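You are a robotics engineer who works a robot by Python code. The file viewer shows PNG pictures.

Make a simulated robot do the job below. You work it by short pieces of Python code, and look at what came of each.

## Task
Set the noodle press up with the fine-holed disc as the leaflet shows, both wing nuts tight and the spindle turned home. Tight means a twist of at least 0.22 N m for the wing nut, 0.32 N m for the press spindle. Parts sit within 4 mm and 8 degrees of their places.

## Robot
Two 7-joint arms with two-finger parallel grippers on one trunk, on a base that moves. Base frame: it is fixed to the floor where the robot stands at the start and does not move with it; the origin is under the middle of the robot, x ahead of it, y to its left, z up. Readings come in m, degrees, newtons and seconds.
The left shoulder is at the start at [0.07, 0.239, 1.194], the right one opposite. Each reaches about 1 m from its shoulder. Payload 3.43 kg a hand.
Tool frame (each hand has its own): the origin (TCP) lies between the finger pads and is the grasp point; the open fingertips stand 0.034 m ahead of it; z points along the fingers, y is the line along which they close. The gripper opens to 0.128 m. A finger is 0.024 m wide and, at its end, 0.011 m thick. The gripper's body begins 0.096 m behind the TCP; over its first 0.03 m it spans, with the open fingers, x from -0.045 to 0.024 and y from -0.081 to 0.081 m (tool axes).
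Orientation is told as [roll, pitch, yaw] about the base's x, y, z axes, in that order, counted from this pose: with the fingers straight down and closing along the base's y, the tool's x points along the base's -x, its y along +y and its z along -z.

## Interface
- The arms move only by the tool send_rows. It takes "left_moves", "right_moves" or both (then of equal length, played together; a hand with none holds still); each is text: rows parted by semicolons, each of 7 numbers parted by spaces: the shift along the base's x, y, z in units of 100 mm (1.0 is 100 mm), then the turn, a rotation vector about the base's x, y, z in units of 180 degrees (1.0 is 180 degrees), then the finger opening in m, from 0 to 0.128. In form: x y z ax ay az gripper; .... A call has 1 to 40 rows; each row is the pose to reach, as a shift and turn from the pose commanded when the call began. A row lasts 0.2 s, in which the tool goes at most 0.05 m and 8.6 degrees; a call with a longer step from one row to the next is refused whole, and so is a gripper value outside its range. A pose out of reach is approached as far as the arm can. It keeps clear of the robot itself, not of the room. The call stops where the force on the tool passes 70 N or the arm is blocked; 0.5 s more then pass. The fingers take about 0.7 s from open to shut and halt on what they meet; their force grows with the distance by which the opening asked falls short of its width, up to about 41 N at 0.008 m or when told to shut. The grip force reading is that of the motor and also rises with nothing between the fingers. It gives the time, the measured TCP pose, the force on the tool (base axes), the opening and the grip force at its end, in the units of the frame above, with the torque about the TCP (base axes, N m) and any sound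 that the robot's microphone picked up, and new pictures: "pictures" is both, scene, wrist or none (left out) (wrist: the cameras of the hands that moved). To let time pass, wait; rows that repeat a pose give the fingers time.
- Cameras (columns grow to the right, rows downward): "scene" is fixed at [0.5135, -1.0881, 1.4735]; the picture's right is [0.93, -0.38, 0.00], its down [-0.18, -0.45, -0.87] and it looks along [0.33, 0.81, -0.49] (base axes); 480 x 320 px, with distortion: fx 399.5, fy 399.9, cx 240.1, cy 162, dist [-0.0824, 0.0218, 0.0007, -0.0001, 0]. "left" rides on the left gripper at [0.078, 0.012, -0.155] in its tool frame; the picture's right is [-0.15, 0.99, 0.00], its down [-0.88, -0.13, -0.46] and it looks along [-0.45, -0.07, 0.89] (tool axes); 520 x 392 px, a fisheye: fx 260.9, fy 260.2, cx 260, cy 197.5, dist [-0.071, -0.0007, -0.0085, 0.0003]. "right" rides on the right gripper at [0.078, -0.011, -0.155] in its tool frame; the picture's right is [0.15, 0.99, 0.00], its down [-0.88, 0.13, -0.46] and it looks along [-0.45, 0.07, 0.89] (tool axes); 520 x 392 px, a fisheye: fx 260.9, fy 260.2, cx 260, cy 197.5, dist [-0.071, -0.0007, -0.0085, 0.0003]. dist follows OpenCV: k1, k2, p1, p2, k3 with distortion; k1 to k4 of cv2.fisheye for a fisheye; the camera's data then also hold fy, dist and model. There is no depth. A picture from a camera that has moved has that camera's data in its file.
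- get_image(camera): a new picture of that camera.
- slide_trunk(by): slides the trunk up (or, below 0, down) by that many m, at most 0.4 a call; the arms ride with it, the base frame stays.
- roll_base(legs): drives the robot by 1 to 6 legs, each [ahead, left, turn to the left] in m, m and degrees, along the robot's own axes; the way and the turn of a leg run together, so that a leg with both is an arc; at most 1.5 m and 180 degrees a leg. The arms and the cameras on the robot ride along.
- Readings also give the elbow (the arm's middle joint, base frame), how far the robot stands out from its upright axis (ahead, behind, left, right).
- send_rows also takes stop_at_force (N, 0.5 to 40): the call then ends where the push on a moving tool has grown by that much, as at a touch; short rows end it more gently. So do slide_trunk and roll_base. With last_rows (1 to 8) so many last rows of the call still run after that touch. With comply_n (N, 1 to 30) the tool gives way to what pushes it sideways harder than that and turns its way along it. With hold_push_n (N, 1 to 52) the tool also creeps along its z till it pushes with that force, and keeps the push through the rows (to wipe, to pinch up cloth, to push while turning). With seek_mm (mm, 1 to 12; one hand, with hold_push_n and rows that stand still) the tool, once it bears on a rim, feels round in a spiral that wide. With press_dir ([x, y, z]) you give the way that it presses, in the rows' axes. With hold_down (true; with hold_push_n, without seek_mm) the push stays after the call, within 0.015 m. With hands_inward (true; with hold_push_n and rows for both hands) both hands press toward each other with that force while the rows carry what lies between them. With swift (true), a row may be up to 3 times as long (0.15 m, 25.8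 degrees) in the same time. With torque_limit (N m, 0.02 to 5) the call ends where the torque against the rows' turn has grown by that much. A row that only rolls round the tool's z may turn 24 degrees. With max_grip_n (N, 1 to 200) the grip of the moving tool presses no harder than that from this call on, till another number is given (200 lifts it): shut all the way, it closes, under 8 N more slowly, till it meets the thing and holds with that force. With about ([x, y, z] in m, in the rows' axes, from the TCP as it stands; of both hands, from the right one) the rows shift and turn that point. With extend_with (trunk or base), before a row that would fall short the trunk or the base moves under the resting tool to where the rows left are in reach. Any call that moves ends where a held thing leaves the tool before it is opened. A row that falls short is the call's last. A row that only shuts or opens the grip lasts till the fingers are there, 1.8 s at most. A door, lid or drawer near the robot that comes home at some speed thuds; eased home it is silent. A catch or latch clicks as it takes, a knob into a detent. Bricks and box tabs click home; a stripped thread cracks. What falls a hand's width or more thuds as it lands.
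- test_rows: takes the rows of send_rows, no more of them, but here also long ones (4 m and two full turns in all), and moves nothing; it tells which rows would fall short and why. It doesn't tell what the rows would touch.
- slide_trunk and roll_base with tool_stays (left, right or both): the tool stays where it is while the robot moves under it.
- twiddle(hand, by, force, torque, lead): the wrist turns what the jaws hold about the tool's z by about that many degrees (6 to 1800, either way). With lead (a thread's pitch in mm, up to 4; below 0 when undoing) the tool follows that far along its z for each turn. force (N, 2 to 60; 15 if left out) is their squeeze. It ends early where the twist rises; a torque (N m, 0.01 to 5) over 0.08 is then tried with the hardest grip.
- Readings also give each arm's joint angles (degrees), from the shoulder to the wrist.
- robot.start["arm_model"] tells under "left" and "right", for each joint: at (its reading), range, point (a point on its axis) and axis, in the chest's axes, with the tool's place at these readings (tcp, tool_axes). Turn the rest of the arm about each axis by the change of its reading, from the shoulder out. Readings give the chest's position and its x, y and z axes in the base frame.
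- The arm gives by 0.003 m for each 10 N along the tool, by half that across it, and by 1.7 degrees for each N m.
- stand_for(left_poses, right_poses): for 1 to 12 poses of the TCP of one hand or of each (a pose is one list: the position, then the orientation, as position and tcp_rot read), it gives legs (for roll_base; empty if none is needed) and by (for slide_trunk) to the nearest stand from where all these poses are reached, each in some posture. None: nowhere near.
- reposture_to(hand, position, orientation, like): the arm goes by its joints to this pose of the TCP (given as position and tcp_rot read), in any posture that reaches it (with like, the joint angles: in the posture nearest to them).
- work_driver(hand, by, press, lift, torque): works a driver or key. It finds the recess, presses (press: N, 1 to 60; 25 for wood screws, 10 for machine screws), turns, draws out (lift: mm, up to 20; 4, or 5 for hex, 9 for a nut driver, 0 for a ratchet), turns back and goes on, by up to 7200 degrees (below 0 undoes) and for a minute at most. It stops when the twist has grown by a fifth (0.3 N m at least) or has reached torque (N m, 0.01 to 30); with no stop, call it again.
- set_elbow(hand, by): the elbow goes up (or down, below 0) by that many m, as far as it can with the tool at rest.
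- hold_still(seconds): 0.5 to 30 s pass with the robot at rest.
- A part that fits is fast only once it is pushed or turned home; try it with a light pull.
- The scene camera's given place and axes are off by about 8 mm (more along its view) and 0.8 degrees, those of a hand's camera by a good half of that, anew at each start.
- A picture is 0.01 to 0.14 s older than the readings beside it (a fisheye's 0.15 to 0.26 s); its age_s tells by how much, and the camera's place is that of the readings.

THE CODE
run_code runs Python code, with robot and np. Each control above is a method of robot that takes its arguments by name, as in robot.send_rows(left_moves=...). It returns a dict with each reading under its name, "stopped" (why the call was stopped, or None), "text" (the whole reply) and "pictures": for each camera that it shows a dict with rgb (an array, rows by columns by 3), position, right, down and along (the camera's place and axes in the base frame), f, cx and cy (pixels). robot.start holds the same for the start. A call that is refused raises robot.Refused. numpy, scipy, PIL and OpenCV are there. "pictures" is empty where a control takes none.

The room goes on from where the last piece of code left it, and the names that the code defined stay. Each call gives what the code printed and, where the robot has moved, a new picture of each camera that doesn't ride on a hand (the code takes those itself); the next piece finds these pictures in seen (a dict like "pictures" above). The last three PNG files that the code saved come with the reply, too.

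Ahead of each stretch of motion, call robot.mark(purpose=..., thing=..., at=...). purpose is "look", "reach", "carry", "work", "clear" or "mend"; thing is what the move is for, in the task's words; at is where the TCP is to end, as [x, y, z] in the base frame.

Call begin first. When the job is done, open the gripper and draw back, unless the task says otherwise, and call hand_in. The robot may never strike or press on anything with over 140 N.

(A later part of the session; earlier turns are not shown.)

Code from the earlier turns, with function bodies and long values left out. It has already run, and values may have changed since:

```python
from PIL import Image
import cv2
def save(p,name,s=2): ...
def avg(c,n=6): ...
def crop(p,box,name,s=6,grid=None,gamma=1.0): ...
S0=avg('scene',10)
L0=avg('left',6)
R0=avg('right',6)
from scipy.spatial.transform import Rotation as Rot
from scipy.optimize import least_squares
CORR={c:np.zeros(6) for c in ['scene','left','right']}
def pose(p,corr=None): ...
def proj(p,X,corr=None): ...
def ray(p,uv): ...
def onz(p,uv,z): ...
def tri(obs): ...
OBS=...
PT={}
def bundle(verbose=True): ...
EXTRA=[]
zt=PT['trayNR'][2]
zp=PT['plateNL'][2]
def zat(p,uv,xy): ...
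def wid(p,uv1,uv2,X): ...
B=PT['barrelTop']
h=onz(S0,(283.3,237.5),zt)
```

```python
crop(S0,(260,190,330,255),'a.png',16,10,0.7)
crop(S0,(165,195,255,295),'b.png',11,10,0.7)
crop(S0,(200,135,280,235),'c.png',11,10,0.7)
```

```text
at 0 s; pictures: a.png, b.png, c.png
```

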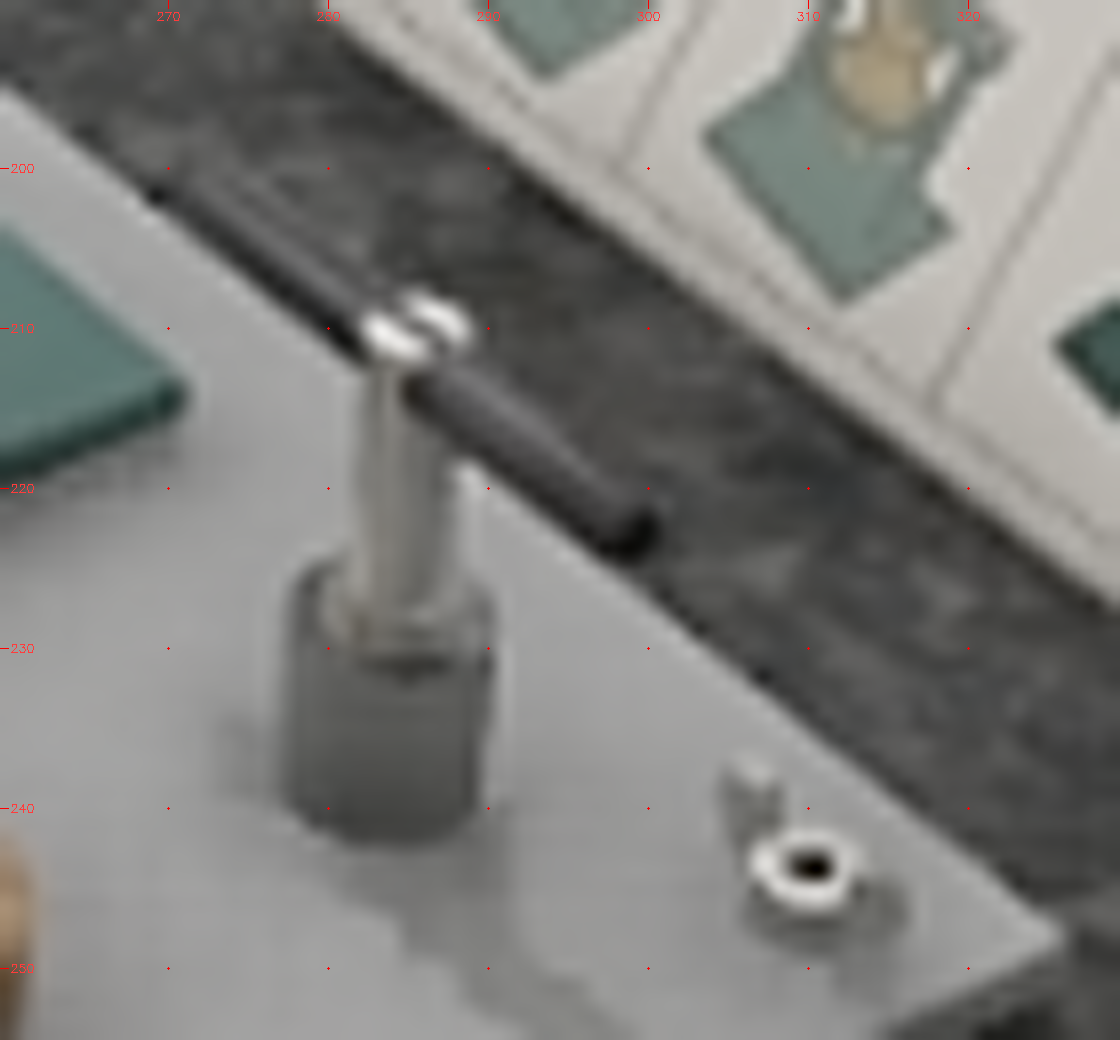

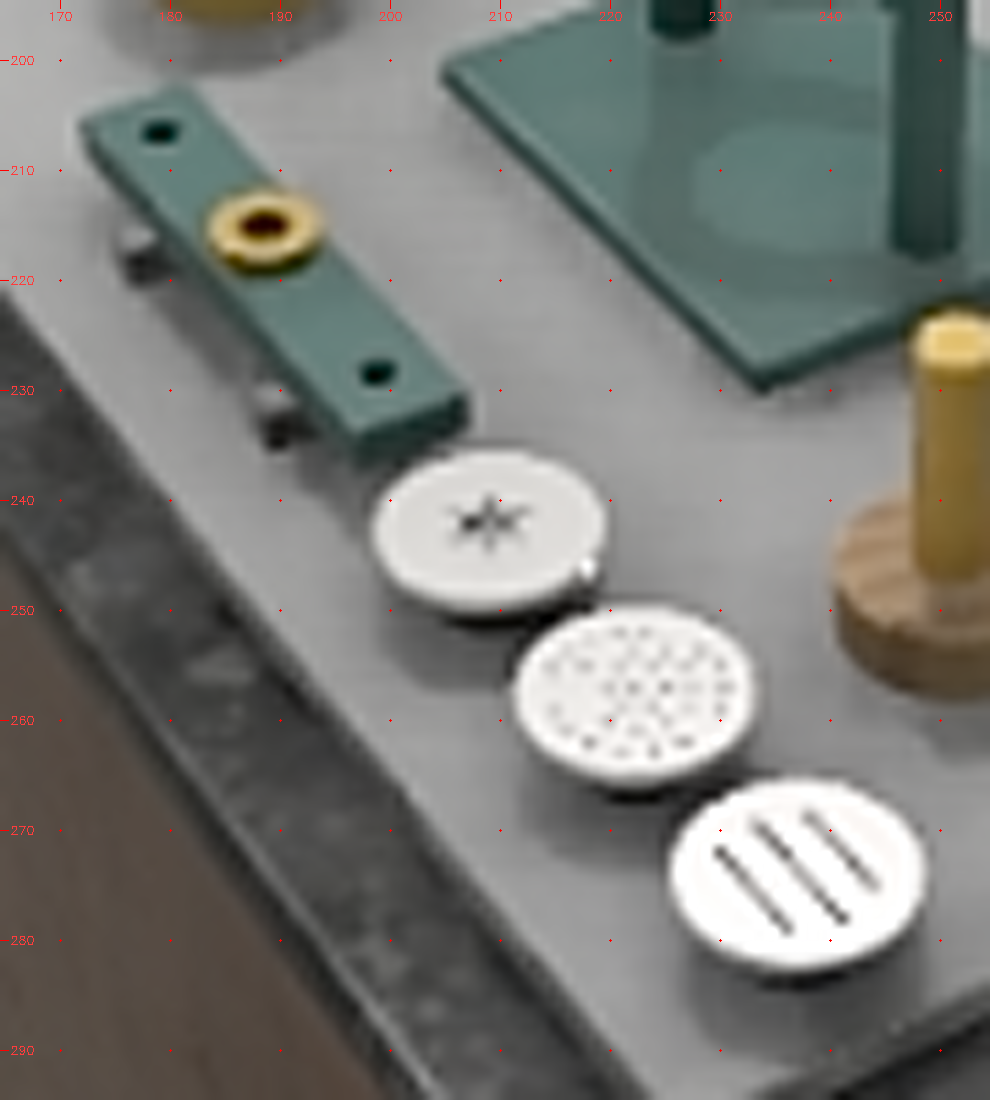

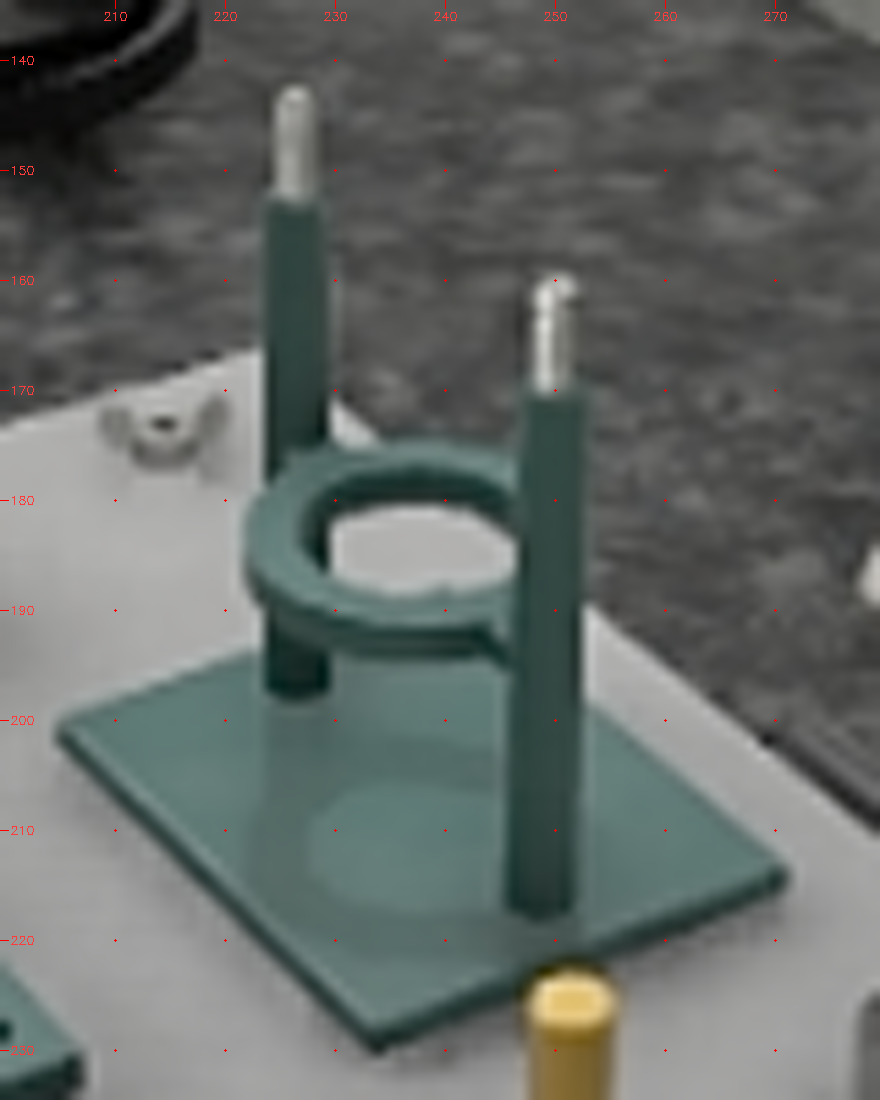

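```python
zc=0.836
print('L corner',onz(R0,(165,226),zc),'side counter edge',onz(R0,(141,50),zc),onz(R0,(151,160),zc))
print('front edge',onz(R0,(345,222),zc),onz(R0,(480,208),zc), onz(L0,(350,54),zc))
print('cab bottom',onz(R0,(235,145),0.1),onz(R0,(390,145),0.1),onz(R0,(450,149),0.1))
for uv in [(306,35),(335,78),(388,89),(420,72),(422,35)]: print('base',onz(R0,uv,0.25))
print('kettle',onz(S0,(194,137),zc),zat(S0,(190,75),onz(S0,(194,137),zc)))
a=onz(S0,(278,188.5),zc);b=onz(S0,(393,274),zc);print('leaflet',a,b,tri([(S0,(278,188.5)),(L0,(219,264.5))]))
print('wall',onz(S0,(275,138),zc),onz(S0,(478,262),zc))
poses=[[0.747,-0.138,0.93,0,0,-79],[0.85,-0.272,1.1,0,0,-79],[0.742,-0.451,0.895,0,0,-79],[0.951,-0.478,0.885,0,0,-90],[0.85,-0.085,0.885,0,0,-180],[0.911,-0.421,0.94,0,0,-79]]
print(robot.stand_for(right_poses=poses))
```

```text
L corner [ 0.698  -0.6325  0.836 ] side counter edge [ 0.3014 -0.7034  0.836 ] [ 0.5368 -0.6618  0.836 ]
front edge [ 0.6242 -0.2203  0.836 ] [0.5236 0.28   0.836 ] [0.5493 0.1494 0.836 ]
cab bottom [ 0.6963 -0.5294  0.1   ] [0.546  0.2737 0.1   ] [0.4503 0.7526 0.1   ]
base [ 0.1257 -0.304   0.25  ]
base [ 0.2886 -0.1536  0.25  ]
base [0.2638 0.1046 0.25  ]
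base [0.1119 0.2721 0.25  ]
base [-0.1041  0.2649  0.25  ]
kettle [0.8786 0.2323 0.836 ] [0.8755 0.2332 1.0738]
leaflet [ 1.0081 -0.2037  0.836 ] [ 1.0861 -0.6172  0.836 ] [ 1.0074 -0.2037  0.8353]
wall [1.1578 0.1138 0.836 ] [ 1.3006 -0.6671  0.836 ]
{'stopped': None, 'text': 'legs: [[0.3, -0.15, 0.0]]\nby: 0.0', 'legs': [[0.3, -0.15, 0.0]], 'by': 0.0, 'pictures': {}}
at 0 s; pictures: scene
```

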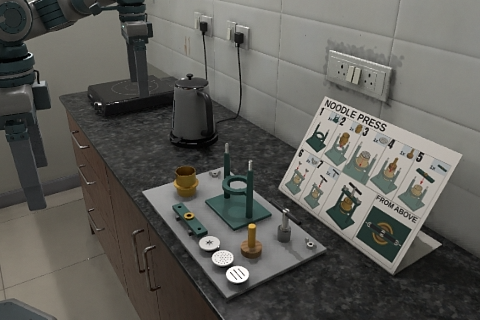

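```python
AM=robot.start['arm_model'];RD=np.diag([-1.,1,-1])
def Rm(rpy): return Rot.from_euler('xyz',rpy,degrees=True).as_matrix()@RD
def fk(h,q):
    m=AM[h];R=np.eye(3);t=np.zeros(3);pts=[]
    for i in range(7):
        p=np.array(m['point'][i]);a=np.array(m['axis'][i]);pts.append(R@p+t)
        Ri=Rot.from_rotvec(a*np.radians(q[i]-m['at'][i])).as_matrix()
        t=t+R@(p-Ri@p);R=R@Ri
    return R@np.array(m['tcp'])+t,R@np.array(m['tool_axes']).T,pts
def ik(h,pos,rpy,chest,q0):
    rg=np.array(AM[h]['range']);mid=rg.mean(1);hw=(rg[:,1]-rg[:,0])/2
    def f(q):
        p,R,_=fk(h,q);return np.r_[(p+chest-pos)*1000,Rot.from_matrix(R@Rm(rpy).T).as_rotvec()*300,((q-mid)/hw)**2*.5]
    s=least_squares(f,np.clip(q0,rg[:,0]+1,rg[:,1]-1),bounds=(rg[:,0],rg[:,1]))
    return s.x,np.linalg.norm(s.fun[:6]),fk(h,s.x)[2][3]+chest
for ch in [(0.22,-0.10,1.194),(0.22,-0.10,1.29)]:
    print(ch)
    for ps in poses:
        q,e,el=ik('right',np.array(ps[:3]),ps[3:],np.array(ch),np.array(AM['right']['at'])+[0,0,0,0,0,0,80]);print(ps,np.round(q),round(e,2),np.round(el,2))
ST=dict(robot.start)
CMD={h:[np.array(ST[h+'_position']),np.array([0.,0,0]),0.128] for h in ['left','right']}
def rep(r,h='right'):
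    global ST
    ST.update({k:v for k,v in r.items() if k!='pictures'})
    print('t',r.get('time_s'),'stop:',r['stopped'])
    for hh in ([h] if h!='both' else ['left','right']):
        print(hh,*[f"{k}={r.get(hh+'_'+k)}" for k in ['position','tcp_rot','wrist_force','moment','opening','grasp_force','joint angles']])
    ex=[k for k in r if k not in robot.start]
    for k in ex: print('  ',k,':',r[k])
def sync(h):
    CMD[h][0]=np.array(ST[h+'_position']);CMD[h][1]=np.array(ST[h+'_tcp_rot'],float)
from scipy.ndimage import gaussian_filter1d
def plan(h,wps,v=0.04,w=7.0,n=None,ease=True):
    # wps: list of (pos,rpy or None,grip or None); smooth path with eased ends
    K=[np.r_[CMD[h][0],CMD[h][1],CMD[h][2]]]
    for p,r,g in wps:
        K.append(np.r_[K[-1][:3] if p is None else p,K[-1][3:6] if r is None else r,K[-1][6] if g is None else g])
    K=np.array(K);d=np.diff(K,axis=0)
    c=np.maximum(np.maximum(np.linalg.norm(d[:,:3],axis=1)/v,np.linalg.norm(d[:,3:6],axis=1)/w),0.3)
    s=np.r_[0,np.cumsum(c)];T=s[-1]
    N=n or max(1,int(np.ceil(T+(1.5 if ease else 0))))
    sp=np.ones(N)
    if ease and N>=4: sp[0]=sp[-1]=0.45;sp[1]=sp[-2]=0.85
    u=np.cumsum(sp)/sp.sum()*T
    Q=np.array([np.interp(u,s,K[:,j]) for j in range(7)]).T
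    if len(wps)>1 and N>3:
        E=np.vstack([K[0],Q]);Q[:-1]=0.2*E[:-2]+0.6*E[1:-1]+0.2*E[2:]
    return Q
def rows(h,Q):
    R0_=Rm(CMD[h][1]);o=[]
    for q in Q:
        rv=Rot.from_matrix(Rm(q[3:6])@R0_.T).as_rotvec()/np.pi
        o.append(' '.join(f'{x:.5f}' for x in np.r_[(q[:3]-CMD[h][0])*10,rv,np.clip(q[6],0,0.128)]))
    return '; '.join(o)
def send(Qs,**kw):
    r=robot.send_rows(**{h+'_moves':rows(h,Q) for h,Q in Qs.items()},**kw)
    for h,Q in Qs.items(): CMD[h]=[Q[-1][:3].copy(),Q[-1][3:6].copy(),Q[-1][6]]
    rep(r,'both' if len(Qs)>1 else list(Qs)[0])
    if r['stopped'] or 'hold_push_n' in kw or 'comply_n' in kw:
        for h in Qs: sync(h)
    return r
def go(wps,h='right',v=0.04,w=7.0,n=None,**kw): return send({h:plan(h,wps,v,w,n)},**kw)
def shot(c,n=4):
    p=avg(c,n);p['cam']=c
    for h in ['left','right']: p[h+'_tcp']=(np.array(ST[h+'_position']),np.array(ST[h+'_tcp_rot']),ST[h+'_opening'])
    return p
print(robot.test_rows(left_moves=rows('left',plan('left',[([0.42,0.22,1.175],None,None)])))['text'])
```

```text
(0.22, -0.1, 1.194)
[0.747, -0.138, 0.93, 0, 0, -79] [-66. 147.  59. 121. -82.  55. -20.] 96.73 [ 0.63 -0.55  1.33]
[0.85, -0.272, 1.1, 0, 0, -79] [-66. 147.  74.  93. -70.  86. -44.] 7.77 [ 0.63 -0.54  1.34]
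[0.742, -0.451, 0.895, 0, 0, -79] [-56. 133.  29. 115. -80.  50. -49.] 0.0 [ 0.56 -0.64  1.34]
[0.951, -0.478, 0.885, 0, 0, -90] [-66. 147.  29.  76. -52.  50. -71.] 38.03 [ 0.63 -0.56  1.32]
[0.85, -0.085, 0.885, 0, 0, -180] [-66. 147.  54. 113. -81.  45.  73.] 179.21 [ 0.63 -0.55  1.33]
[0.911, -0.421, 0.94, 0, 0, -79] [-66. 147.  41.  80. -61.  61. -70.] 2.13 [ 0.63 -0.55  1.33]
(0.22, -0.1, 1.29)
[0.747, -0.138, 0.93, 0, 0, -79] [-66. 147.  47. 123. -90.  42. -18.] 137.6 [ 0.63 -0.55  1.42]
[0.85, -0.272, 1.1, 0, 0, -79] [-66. 147.  61.  98. -72.  70. -44.] 18.74 [ 0.63 -0.55  1.43]
[0.742, -0.451, 0.895, 0, 0, -79] [-66. 140.  22. 110. -86.  36. -44.] 0.0 [ 0.61 -0.6   1.4 ]
[0.951, -0.478, 0.885, 0, 0, -90] [-66. 147.  20.  85. -53.  34. -68.] 90.58 [ 0.63 -0.56  1.41]
[0.85, -0.085, 0.885, 0, 0, -180] [-66. 147.  45. 115. -86.  36.  74.] 223.25 [ 0.63 -0.55  1.42]
[0.911, -0.421, 0.94, 0, 0, -79] [-66. 147.  29.  88. -61.  43. -68.] 46.16 [ 0.63 -0.56  1.42]
every row is in reach
at 0 s; pictures: scene
```

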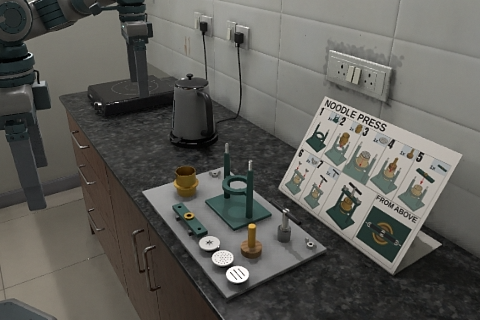

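```python
rng=np.random.default_rng(0)
for ch in [(0.22,-0.10,1.194),(0.22,-0.05,1.25)]:
    print(ch)
    for ps in poses:
        sols=[]
        for k in range(12):
            rg=np.array(AM['right']['range'])
            q,e,el=ik('right',np.array(ps[:3]),ps[3:],np.array(ch),rng.uniform(rg[:,0],rg[:,1]))
            if e<0.5 and not any(np.abs(q-s[0]).max()<10 for s in sols): sols.append((q,el))
        print(ps)
        for q,el in sols: print('    ',np.round(q),np.round(el,2))
print(robot.test_rows(right_moves=rows('right',plan('right',[([0.527,-0.04,1.05],[0,0,-79],None)])))['text'])
```

```text
(0.22, -0.1, 1.194)
[0.747, -0.138, 0.93, 0, 0, -79]
     [  96.   22. -103.  109.  -87.   78.  -15.] [ 0.69 -0.46  1.24]
     [ 93.  22. -98. 109.  90. -82. 165.] [ 0.69 -0.47  1.21]
[0.85, -0.272, 1.1, 0, 0, -79]
     [109.  33. -97.  91. 106. -92. 137.] [ 0.65 -0.54  1.31]
     [ 111.   32. -101.   91.  -72.   90.  -44.] [ 0.64 -0.54  1.33]
[0.742, -0.451, 0.895, 0, 0, -79]
     [-56. 133.  29. 115. -80.  50. -49.] [ 0.56 -0.64  1.34]
     [ 83.  62. -92. 115. -96.  84. -48.] [ 0.52 -0.7   1.17]
     [-57. 132.  31. 115.  99. -51. 131.] [ 0.55 -0.64  1.34]
     [ 78.  62. -85. 115.  83. -87. 132.] [ 0.51 -0.7   1.15]
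[0.951, -0.478, 0.885, 0, 0, -90]
     [ 79.  40. -82.  64.  82. -88. 114.] [ 0.63 -0.59  1.14]
     [ 86.  40. -96.  64. -88.  81. -65.] [ 0.63 -0.59  1.17]
     [  98.  -12.  122.   64.   68.   67. -135.] [ 0.71 -0.27  1.24]
[0.85, -0.085, 0.885, 0, 0, -180]
     [  90.   11. -102.   82.  -88.   78.   71.] [ 0.71 -0.39  1.19]
     [  85.   11.  -95.   82.   86.  -84. -109.] [ 0.71 -0.39  1.16]
[0.911, -0.421, 0.94, 0, 0, -79]
     [ 104.  -23.  119.   80. -108.  -70.   29.] [ 0.68 -0.2   1.28]
     [  72.  -23.   61.   80.  -69. -108.   30.] [ 0.68 -0.2   1.08]
     [ 93.  42. -99.  80. -86.  84. -63.] [ 0.63 -0.6   1.21]
     [ 87.  42. -89.  80.  88. -89. 117.] [ 0.62 -0.6   1.18]
(0.22, -0.05, 1.25)
[0.747, -0.138, 0.93, 0, 0, -79]
     [  90.   28. -103.  111.  -95.   77.  -17.] [ 0.68 -0.46  1.24]
[0.85, -0.272, 1.1, 0, 0, -79]
     [102.  39. -96.  95. 100. -91. 134.] [ 0.63 -0.53  1.33]
     [ 105.   38. -101.   95.  -78.   88.  -46.] [ 0.63 -0.53  1.34]
     [-59. 147.  54.  95. 116. -72. 128.] [ 0.62 -0.5   1.43]
[0.742, -0.451, 0.895, 0, 0, -79]
     [105. -17. 131. 110. -93. -52.  -8.] [ 0.69 -0.19  1.34]
     [  73.   65.  -87.  110. -101.   81.  -56.] [ 0.49 -0.66  1.19]
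     [  56.  -23.   64.  110.  -63. -109.    4.] [ 0.63 -0.15  1.03]
     [101. -19. 125. 110.  90.  57. 172.] [ 0.69 -0.17  1.31]
     [-62. 130.  26. 110.  96. -46. 126.] [ 0.55 -0.61  1.36]
     [ 66.  65. -78. 110.  77. -84. 123.] [ 0.48 -0.66  1.17]
[0.951, -0.478, 0.885, 0, 0, -90]
     [ 72.  40. -75.  57.  77. -85. 106.] [ 0.62 -0.54  1.16]
     [ 80.  41. -94.  57. -91.  78. -73.] [ 0.63 -0.54  1.19]
     [ 74.  -9.  79.  57. -72. -89.  43.] [ 0.7  -0.25  1.14]
     [  88.   -7.  112.   57.   79.   70. -138.] [ 0.71 -0.26  1.23]
[0.85, -0.085, 0.885, 0, 0, -180]
     [  85.   16. -102.   84.  -94.   76.   69.] [ 0.7  -0.38  1.21]
     [  80.   17.  -95.   84.   81.  -81. -112.] [ 0.7  -0.38  1.18]
[0.911, -0.421, 0.94, 0, 0, -79]
     [ 86. -21.  96.  76. -89. -82.  23.] [ 0.7  -0.16  1.22]
     [ 86.  45. -96.  76. -90.  81. -69.] [ 0.61 -0.57  1.23]
     [ 80.  45. -84.  76.  84. -87. 110.] [ 0.61 -0.57  1.2 ]
     [ 108.  -10.  139.   76.   56.   54. -148.] [ 0.7  -0.23  1.36]
right hand would fall short: row 10, 11, 12, 13 (row 10: joint 1, 2 at its end (1 is at the shoulder); short by 0.004 m and 0.0 degrees; another posture of the arm reaches the last pose; with extend_with the robot looks for a place from which the rows are in reach)
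at 0 s; pictures: scene
```

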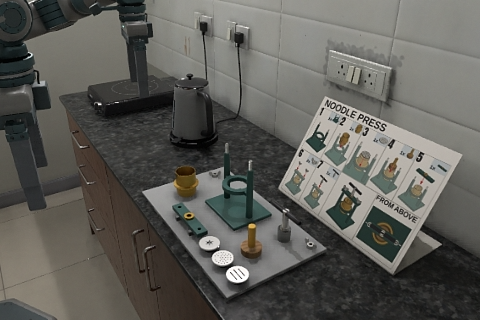

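```python
robot.mark(purpose='clear',thing='room for the right hand over the noodle press',at=[0.42,0.24,1.175])
r=go([([0.42,0.24,1.175],None,None)],h='left')
robot.mark(purpose='reach',thing='barrel of the noodle press',at=[0.76,-0.34,1.12])
r=robot.reposture_to(hand='right',position=[0.55,-0.28,1.12],orientation=[0,0,-79],like=[110,50,-100,110,-75,90,-35]);rep(r);sync('right')
if not r['stopped']:
    r=robot.roll_base(legs=[[0.21,-0.06,0]]);rep(r,'both');sync('right');sync('left')
    print(r['text'])
    R1=shot('right');save(R1,'a.png');S1=shot('scene');L1=shot('left');save(L1,'b.png')
```

```text
t 3.5 stop: None
left position=[0.4175, 0.2399, 1.1755] tcp_rot=[0.0, 0.0, -0.1] wrist_force=[0.5, 0.9, -0.8] moment=[-0.02, -0.01, 0.0] opening=0.128 grasp_force=0.0 joint angles=[116.0, 51.5, -81.7, 126.9, -59.4, 102.3, -100.1]
   left joints allow a turn about the tool's z of : [80.0, -300.0]
t 10.2 stop: None
right position=[0.5502, -0.2798, 1.1185] tcp_rot=[-0.1, 0.2, -78.9] wrist_force=[-0.2, -0.8, 0.4] moment=[0.0, -0.02, 0.0] opening=0.1279 grasp_force=0.2 joint angles=[111.5, 50.4, -93.6, 108.5, -72.8, 97.7, -42.2]
t 12.5 stop: None
left position=[0.6315, 0.1813, 1.1759] tcp_rot=[0.0, 0.1, -0.2] wrist_force=[1.1, 0.4, -0.2] moment=[-0.02, 0.04, -0.01] opening=0.128 grasp_force=0.1 joint angles=[116.3, 51.7, -82.1, 126.9, -59.2, 102.1, -100.2]
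right position=[0.7618, -0.34, 1.1192] tcp_rot=[-0.2, 0.3, -79.2] wrist_force=[-0.4, 0.4, -0.7] moment=[0.0, 0.01, -0.01] opening=0.1279 grasp_force=0.0 joint angles=[111.5, 50.4, -93.5, 108.6, -72.7, 97.8, -42.1]
time_s: 12.5
left_position: [0.6315, 0.1813, 1.1759]
left_tcp_rot: [0.0, 0.1, -0.2]
left_wrist_force: [1.1, 0.4, -0.2]
left_moment: [-0.02, 0.04, -0.01]
left_opening: 0.128
left_grasp_force: 0.1
left_joint angles: [116.3, 51.7, -82.1, 126.9, -59.2, 102.1, -100.2]
left_elbow: [0.5406, 0.498, 1.3258]
right_position: [0.7618, -0.34, 1.1192]
right_tcp_rot: [-0.2, 0.3, -79.2]
right_wrist_force: [-0.4, 0.4, -0.7]
right_moment: [0.0, 0.01, -0.01]
right_opening: 0.1279
right_grasp_force: 0.0
right_joint angles: [111.5, 50.4, -93.5, 108.6, -72.7, 97.8, -42.1]
right_elbow: [0.5603, -0.6082, 1.3003]
trunk travel left (down, up): [-0.674, 0.266]
robot x, y, heading: [0.2085, -0.0595, -0.2]
stands out: [0.633, 0.299, 0.628, 0.623]
chest position: [0.2168, -0.0578, 1.1931]
chest axes: [[1.0, -0.0028, -0.0045], [0.0028, 1.0, 0.0003], [0.0045, -0.0003, 1.0]]
at 13 s; pictures: scene, a.png, b.png
```

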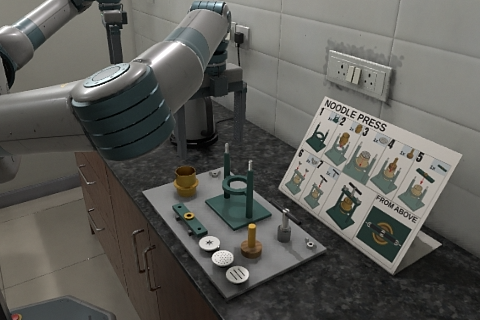

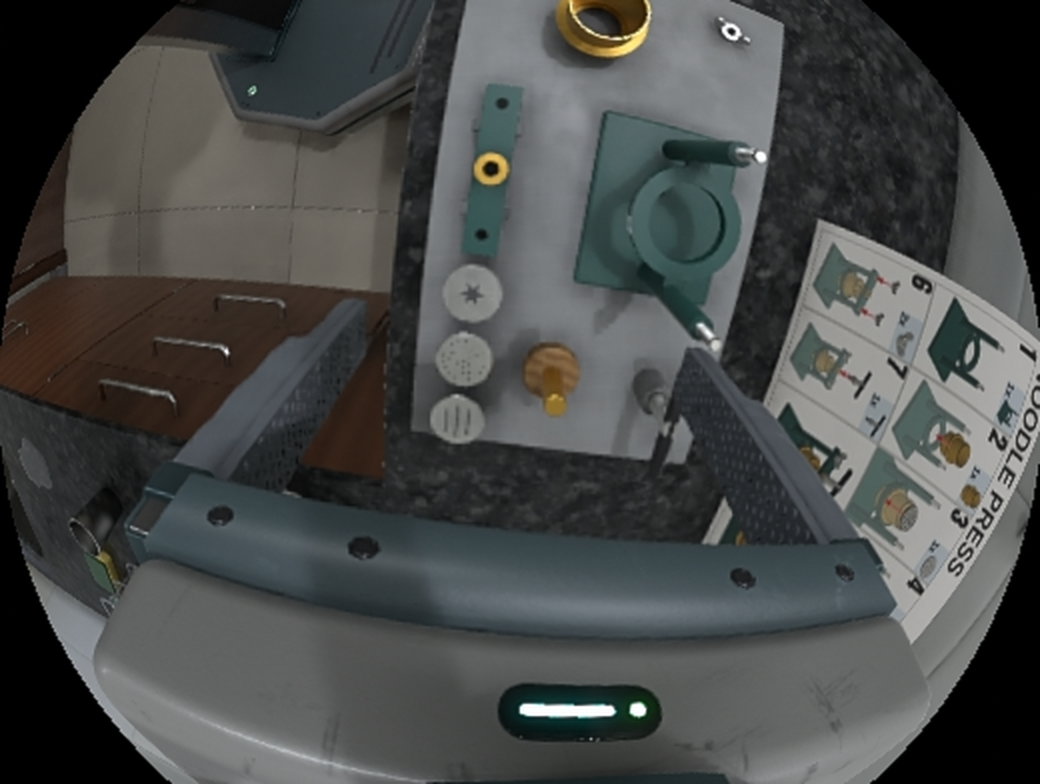

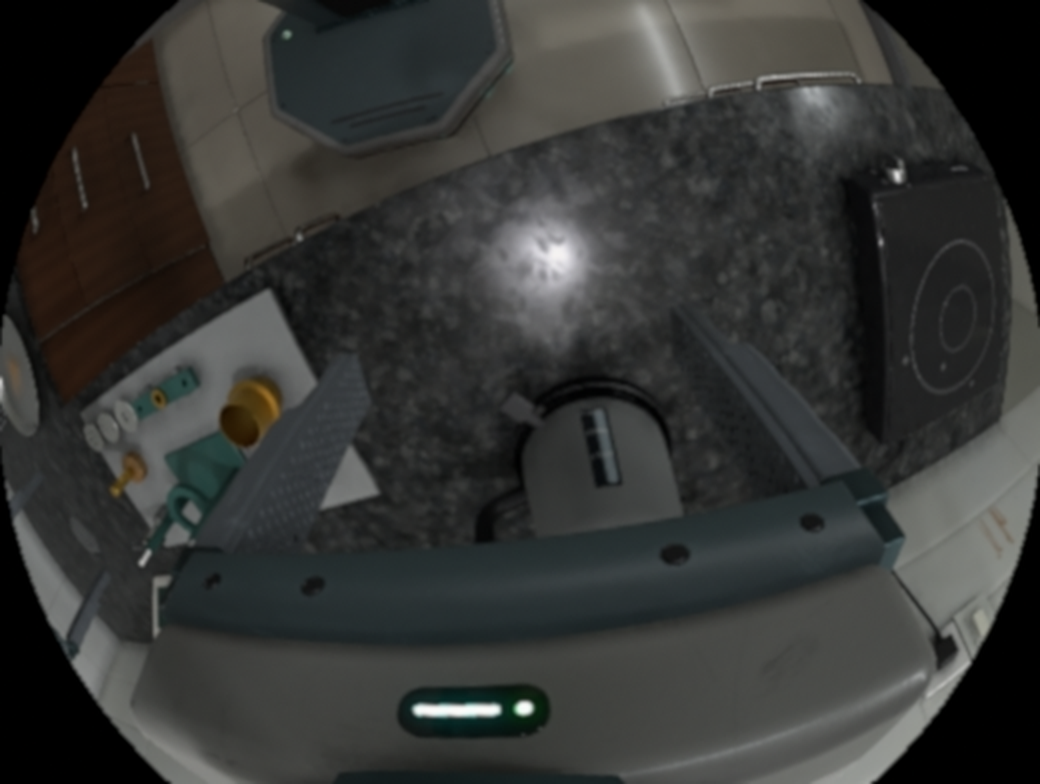

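```python
robot.mark(purpose='reach',thing='barrel of the noodle press',at=[0.747,-0.139,0.925])
r=go([([0.750,-0.18,1.06],[0,0,-79],0.09),([0.747,-0.139,1.0],None,0.08)])
R2=shot('right');S2=shot('scene')
crop(R1,(200,0,400,130),'a.png',7,10);crop(R1,(200,110,400,240),'b.png',7,10);crop(R2,(160,80,460,280),'c.png',5,10)
```

```text
t 15.4 stop: None
right position=[0.7435, -0.14, 0.9986] tcp_rot=[-0.2, -0.2, -78.8] wrist_force=[-0.6, 1.5, 0.6] moment=[-0.02, -0.02, 0.02] opening=0.0798 grasp_force=0.0 joint angles=[101.2, 27.6, -97.5, 112.1, -81.7, 84.5, -17.8]
   right joints allow a turn about the tool's z of : [190.0, -150.0]
at 15 s; pictures: scene, a.png, b.png, c.png
```

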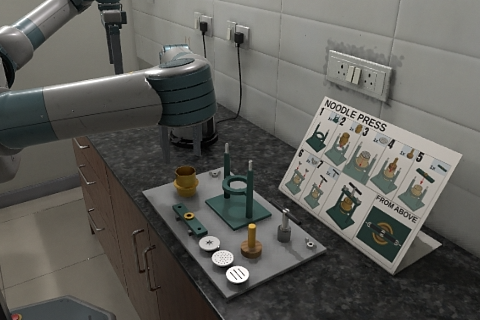

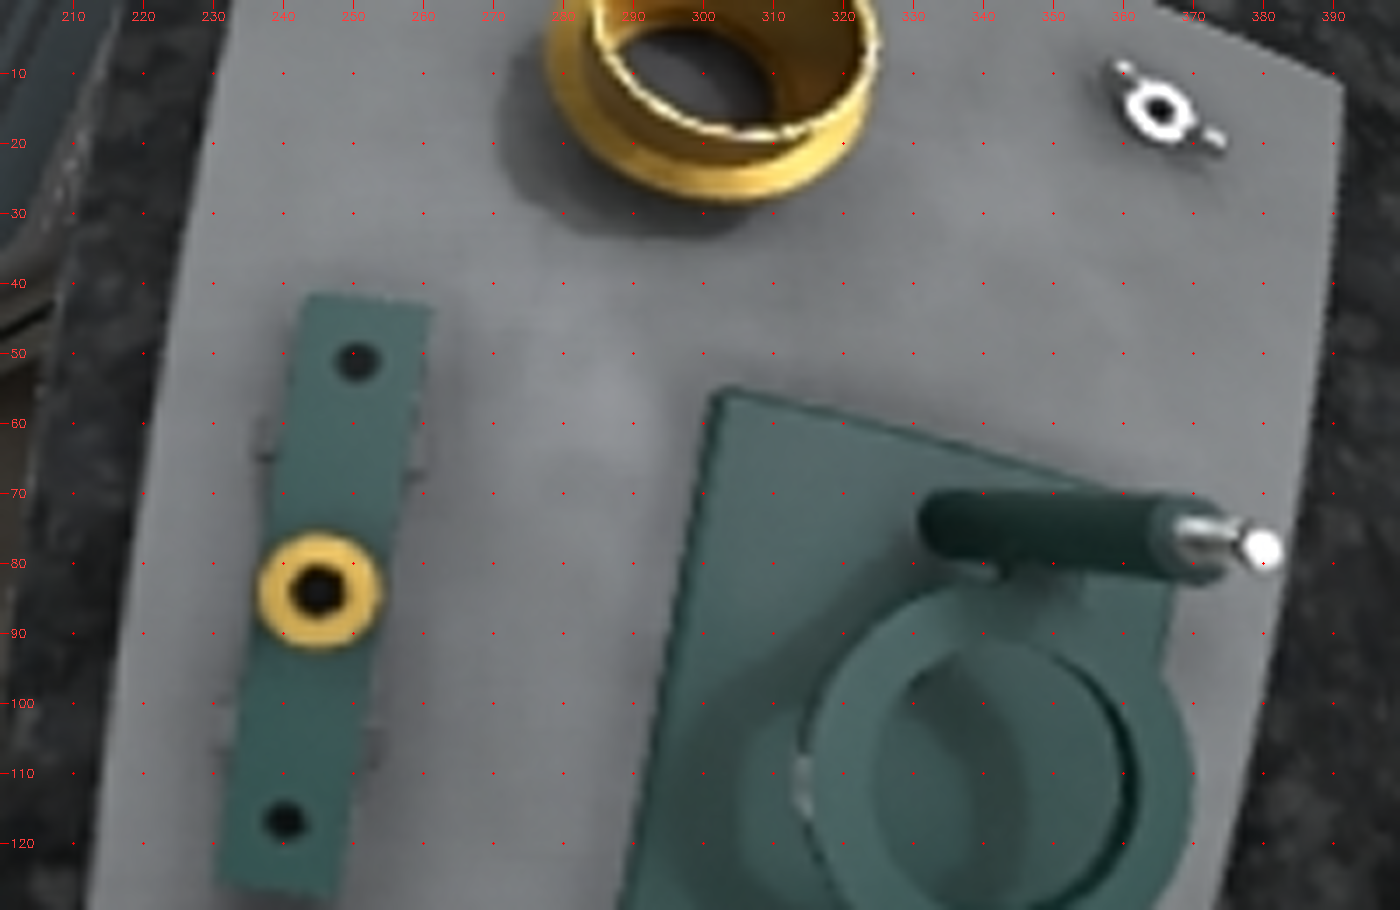

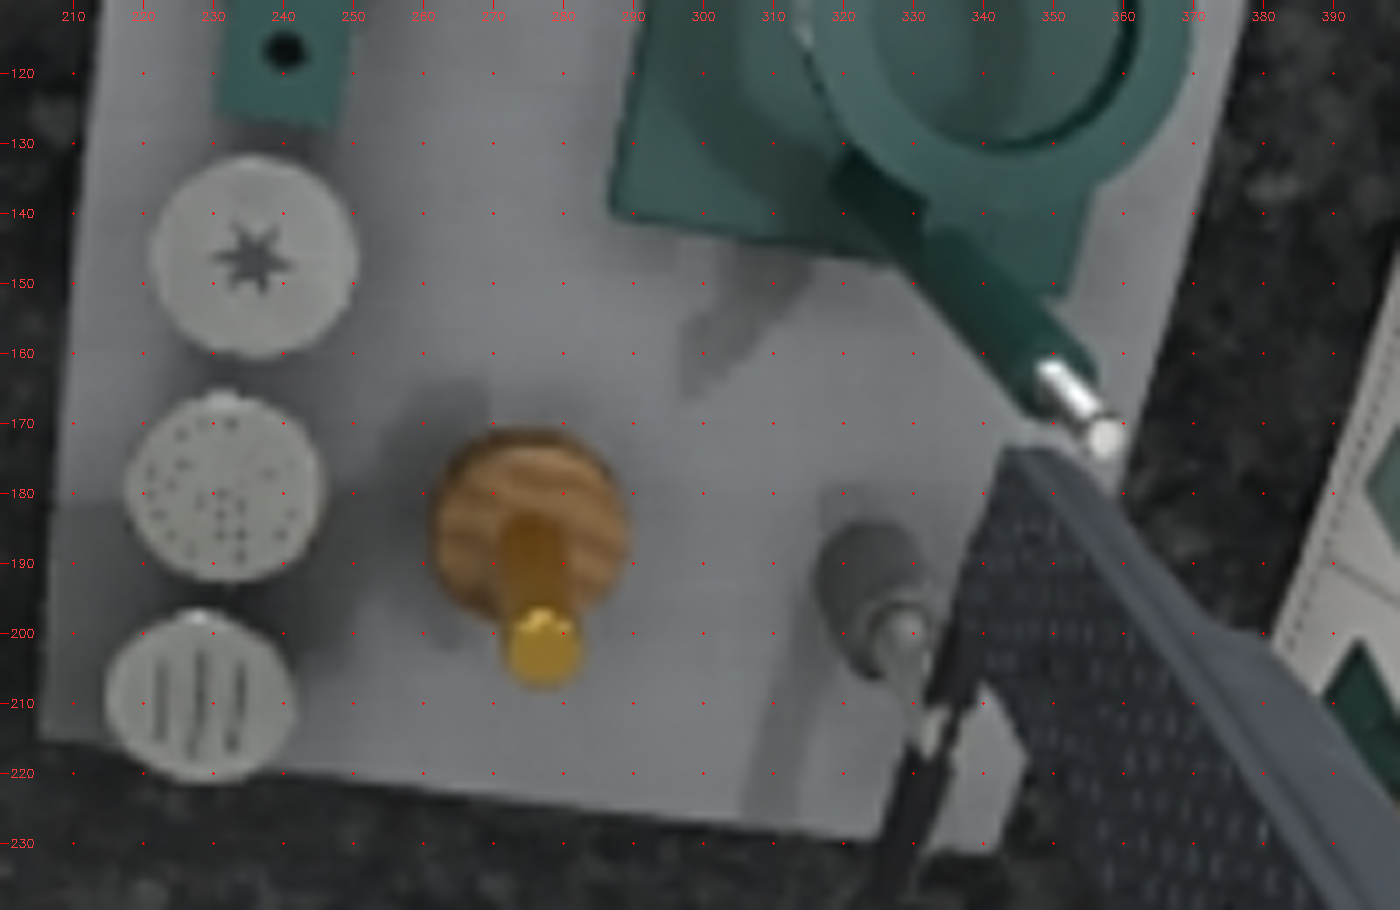

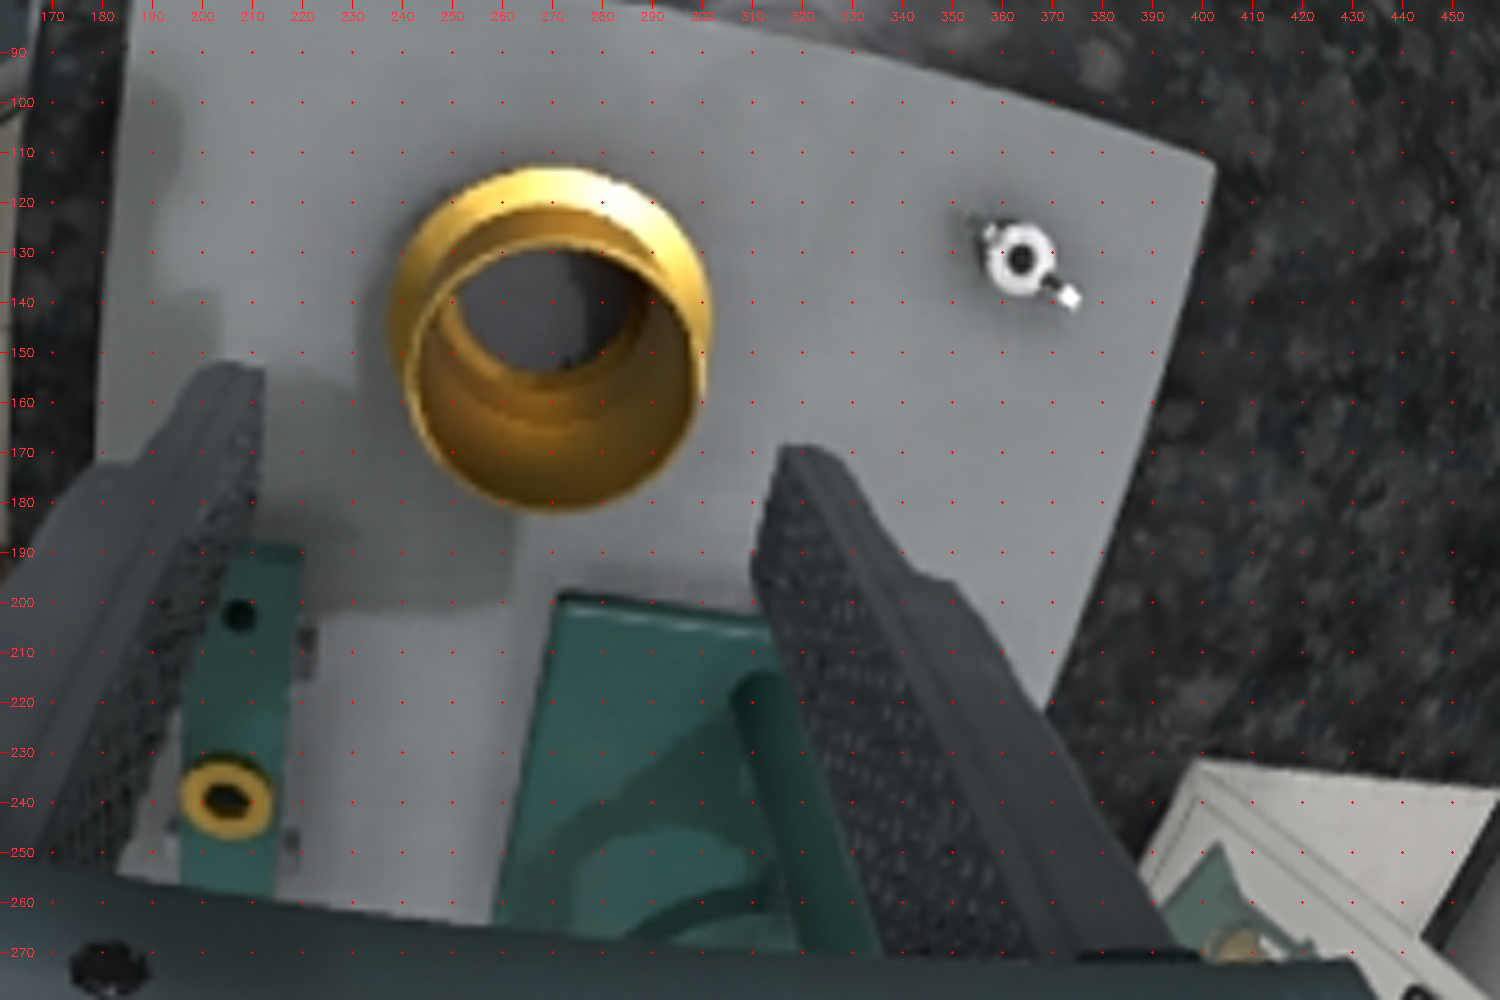

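```python
def add(n,p,uv): OBS.setdefault(n,[]).append((p,uv))
for n,uv in {'barL':(250.5,51.1),'barC':(245,83.8),'barR':(240.1,116.8),'star':(235.6,146.3),'fine':(231.7,179.3),'plTop':(277,202.5),'nutL':(365.1,15.1),'studL':(379.8,78.1),'studR':(357.1,172.2),'trayNR':(205,215.2),'trayFL':(391.6,11.8),'plateNL':(303,55.2),'trayFR':(341.8,231.8),'spTop':(332.7,214)}.items(): add(n,R1,uv)
for n,uv in {'barL':(207.3,202.5),'barC':(204.8,239.5),'nutL':(363.8,131.2),'trayFL':(402.8,112),'barrelTop':(270.6,154.7)}.items(): add(n,R2,uv)
add('studR',S0,(250,160.5));add('trayFL',L0,(280.7,223));add('trayFR',S0,(326,248.2));add('spTop',S0,(285.4,209.8))
def tool2w(p,X,h='right'):
    t,r,_=p[h+'_tcp'];return t+np.atleast_2d(X)@Rm(r).T
def w2tool(p,X,h='right'):
    t,r,_=p[h+'_tcp'];return (np.array(X)-t)@Rm(r)
def ontoolz(p,uv,z,h='right'):
    t,d=ray(p,uv);a=w2tool(p,t,h);b=w2tool(p,t+d,h)-a;return a+b*(z-a[2])/b[2]
EXTRA=[lambda c,X:np.array([X['barL'][2]-X['barR'][2],X['studL'][2]-X['studR'][2],X['star'][2]-X['fine'][2],X['trayNL'][2]-X['trayNR'][2],X['trayFL'][2]-X['trayNR'][2],X['trayFR'][2]-X['trayNR'][2]])/0.0004]
bundle()
for uv in [(212.5,153.2),(212,180),(315.8,168.5),(309.7,193.5)]: print(ontoolz(R2,uv,0.034))
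print(w2tool(R2,R2['position']),w2tool(R1,R1['position']))
crop(S1,(200,70,260,130),'a.png',16,10,0.7);crop(S2,(155,115,225,205),'b.png',12,10,0.7)
```

```text
scene [ 5.2511 -3.4408  2.8206] [ 0.3572  0.4494 -0.4163]
left [ 0.6211  0.5829 -1.42  ] [-0.3394  0.2182  0.4447]
right [-3.5563  0.651   3.0902] [-0.1036  0.3774 -0.3794]
trayNL [ 0.6306 -0.0838  0.8444] [1.3 1.4 2.6] [0.4, 0.2]
trayNR [ 0.7204 -0.5465  0.8444] [0.7 0.8 2.6] [0.0, 0.1, 0.4, 0.3]
barL [ 0.7059 -0.2346  0.8701] [0.8 1.  2.5] [0.2, 0.0, 0.1, 0.2, 0.2]
barR [ 0.7264 -0.3405  0.87  ] [0.8 1.  2.5] [0.1, 0.1, 0.2, 0.1]
barC [ 0.7165 -0.2876  0.8763] [0.8 1.  2.5] [0.0, 0.2, 0.3, 0.1, 0.2]
star [ 0.7356 -0.3908  0.8638] [0.8 0.9 2.6] [0.1, 0.3, 0.1, 0.2]
fine [ 0.7468 -0.4493  0.8637] [0.8 1.  2.6] [0.3, 0.1, 0.3]
studL [ 0.8458 -0.2188  1.0223] [1.2 1.3 2.5] [0.5, 0.1, 0.2]
plTop [ 0.8217 -0.4371  0.9213] [0.9 1.1 2.6] [0.2, 0.2, 0.1]
nutL [ 0.856  -0.0821  0.8569] [1.3 1.3 2.8] [0.1, 0.4, 0.4, 0.2]
barrelTop [ 0.7511 -0.1367  0.9157] [1.1 1.2 2.7] [0.3, 0.1, 0.2]
plateNL [ 0.7841 -0.2093  0.8536] [1.1 1.2 2.8] [0.3, 0.1, 0.2]
studR [ 0.8657 -0.3249  1.0222] [1.2 1.3 2.5] [0.2, 0.5]
trayFL [ 0.9052 -0.0314  0.8443] [1.4 1.4 2.6] [0.4, 0.2, 0.4]
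trayFR [ 0.9939 -0.4926  0.8443] [1.4 1.3 2.6] [0.3, 0.4]
spTop [ 0.9117 -0.423   0.9296] [1.4 1.3 2.8] [0.6, 1.1]
[ 0.0121 -0.0405  0.034 ]
[-0.0104 -0.0389  0.034 ]
[0.0119 0.0407 0.034 ]
[-0.0103  0.0409  0.034 ]
[ 0.0779 -0.0113 -0.1568] [ 0.0768 -0.0117 -0.1551]
at 15 s; pictures: a.png, b.png
```

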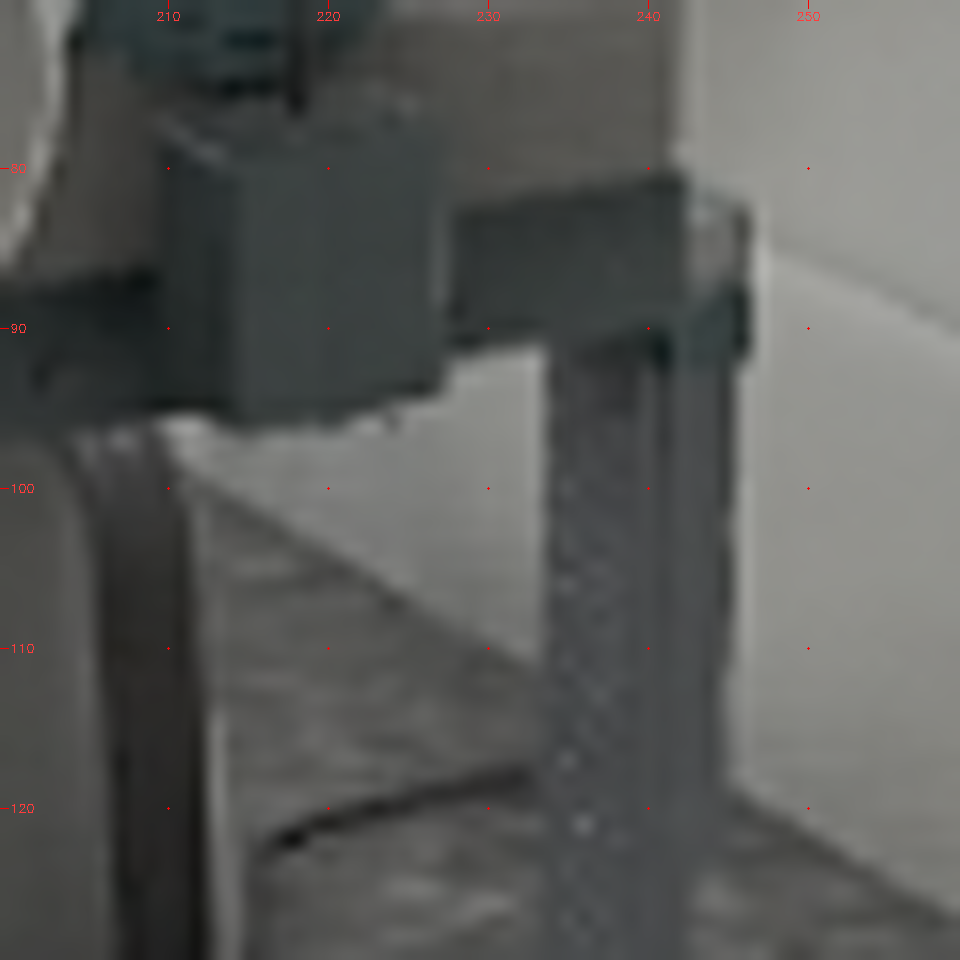

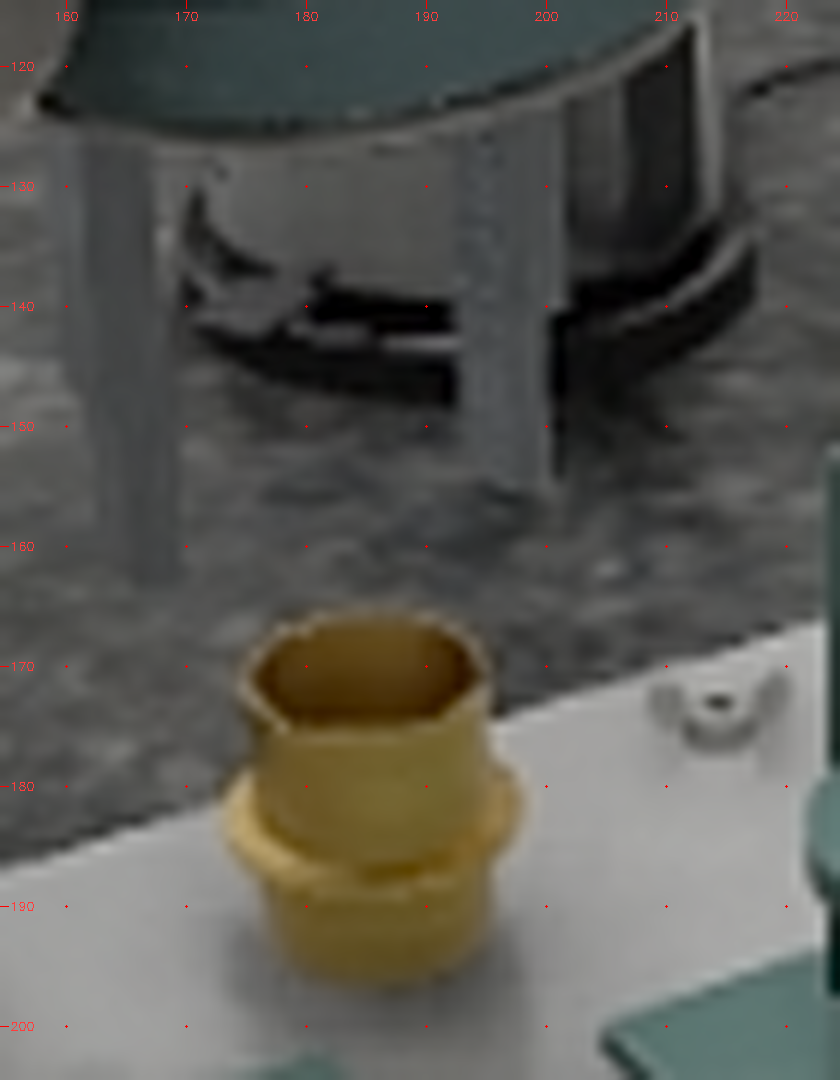

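```python
r=robot.get_image(camera='right');print(r['text']);print(r['pictures']['right']['position'],R2['position'])
from scipy.ndimage import map_coordinates
def circ(c,r,n=72,a0=0,a1=360):
    a=np.radians(np.linspace(a0,a1,n,endpoint=False));return np.array(c)+r*np.c_[np.cos(a),np.sin(a),0*a]
def over(p,box,name,curves,s=8,gamma=0.8,grid=10):
    crop(p,box,name,s,grid,gamma);im=np.array(Image.open(name))
    for k,X in enumerate(curves):
        col=[(255,0,0),(0,255,0),(0,120,255),(255,0,255),(0,255,255)][k%5]
        for u in proj(p,X): cv2.circle(im,(int(round((u[0]-box[0]+.5)*s)),int(round((u[1]-box[1]+.5)*s))),1,col,-1)
    Image.fromarray(im).save(name)
def fitc(p,uvs,z):
    X=np.array([onz(p,u,z) for u in uvs]);A=np.c_[2*X[:,:2],np.ones(len(X))];s=np.linalg.lstsq(A,(X[:,:2]**2).sum(1),rcond=None)[0]
    return np.r_[s[:2],z],np.sqrt(s[2]+s[:2]@s[:2])
C=(PT['studL']+PT['studR'])/2;print(C)
print('barrel out',fitc(R2,[(240.6,155),(300.8,154),(270.6,126.6),(270.6,182.6)],0.9157))
print('barrel in',fitc(R2,[(243,155),(298.6,154),(270.6,129.1),(252,174.7)],0.9157))
for z in [0.925,0.93,0.935]: print('ring in',fitc(R1,[(324,112),(362.2,112),(343.5,131.5),(343,91.7)],z))
over(S0,(200,135,280,235),'a.png',[circ([C[0],C[1],0.932],0.028),circ([C[0],C[1],0.932],0.04)],10)
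over(R1,(300,60,400,180),'b.png',[circ([C[0],C[1],0.932],0.028),circ([C[0],C[1],0.932],0.04)],9)
B=PT['barrelTop'];over(S0,(165,155,205,205),'c.png',[circ(B,0.0275),circ(B-[0,0,.034],0.034),circ(B-[0,0,.038],0.034),circ(B-[0,0,.071],0.0275)],18)
```

```text
taken
[ 0.7177 -0.0651  1.1552] [ 0.7177 -0.0651  1.1552]
[ 0.8557 -0.2719  1.0222]
barrel out (array([ 0.7515, -0.1374,  0.9157]), np.float64(0.028710710736211353))
barrel in (array([ 0.7518, -0.1379,  0.9157]), np.float64(0.026694642674311275))
ring in (array([ 0.8575, -0.2714,  0.925 ]), np.float64(0.028867321681150915))
ring in (array([ 0.8557, -0.2714,  0.93  ]), np.float64(0.028451656348296845))
ring in (array([ 0.8539, -0.2714,  0.935 ]), np.float64(0.028035991015488777))
at 15 s; pictures: a.png, b.png, c.png
```

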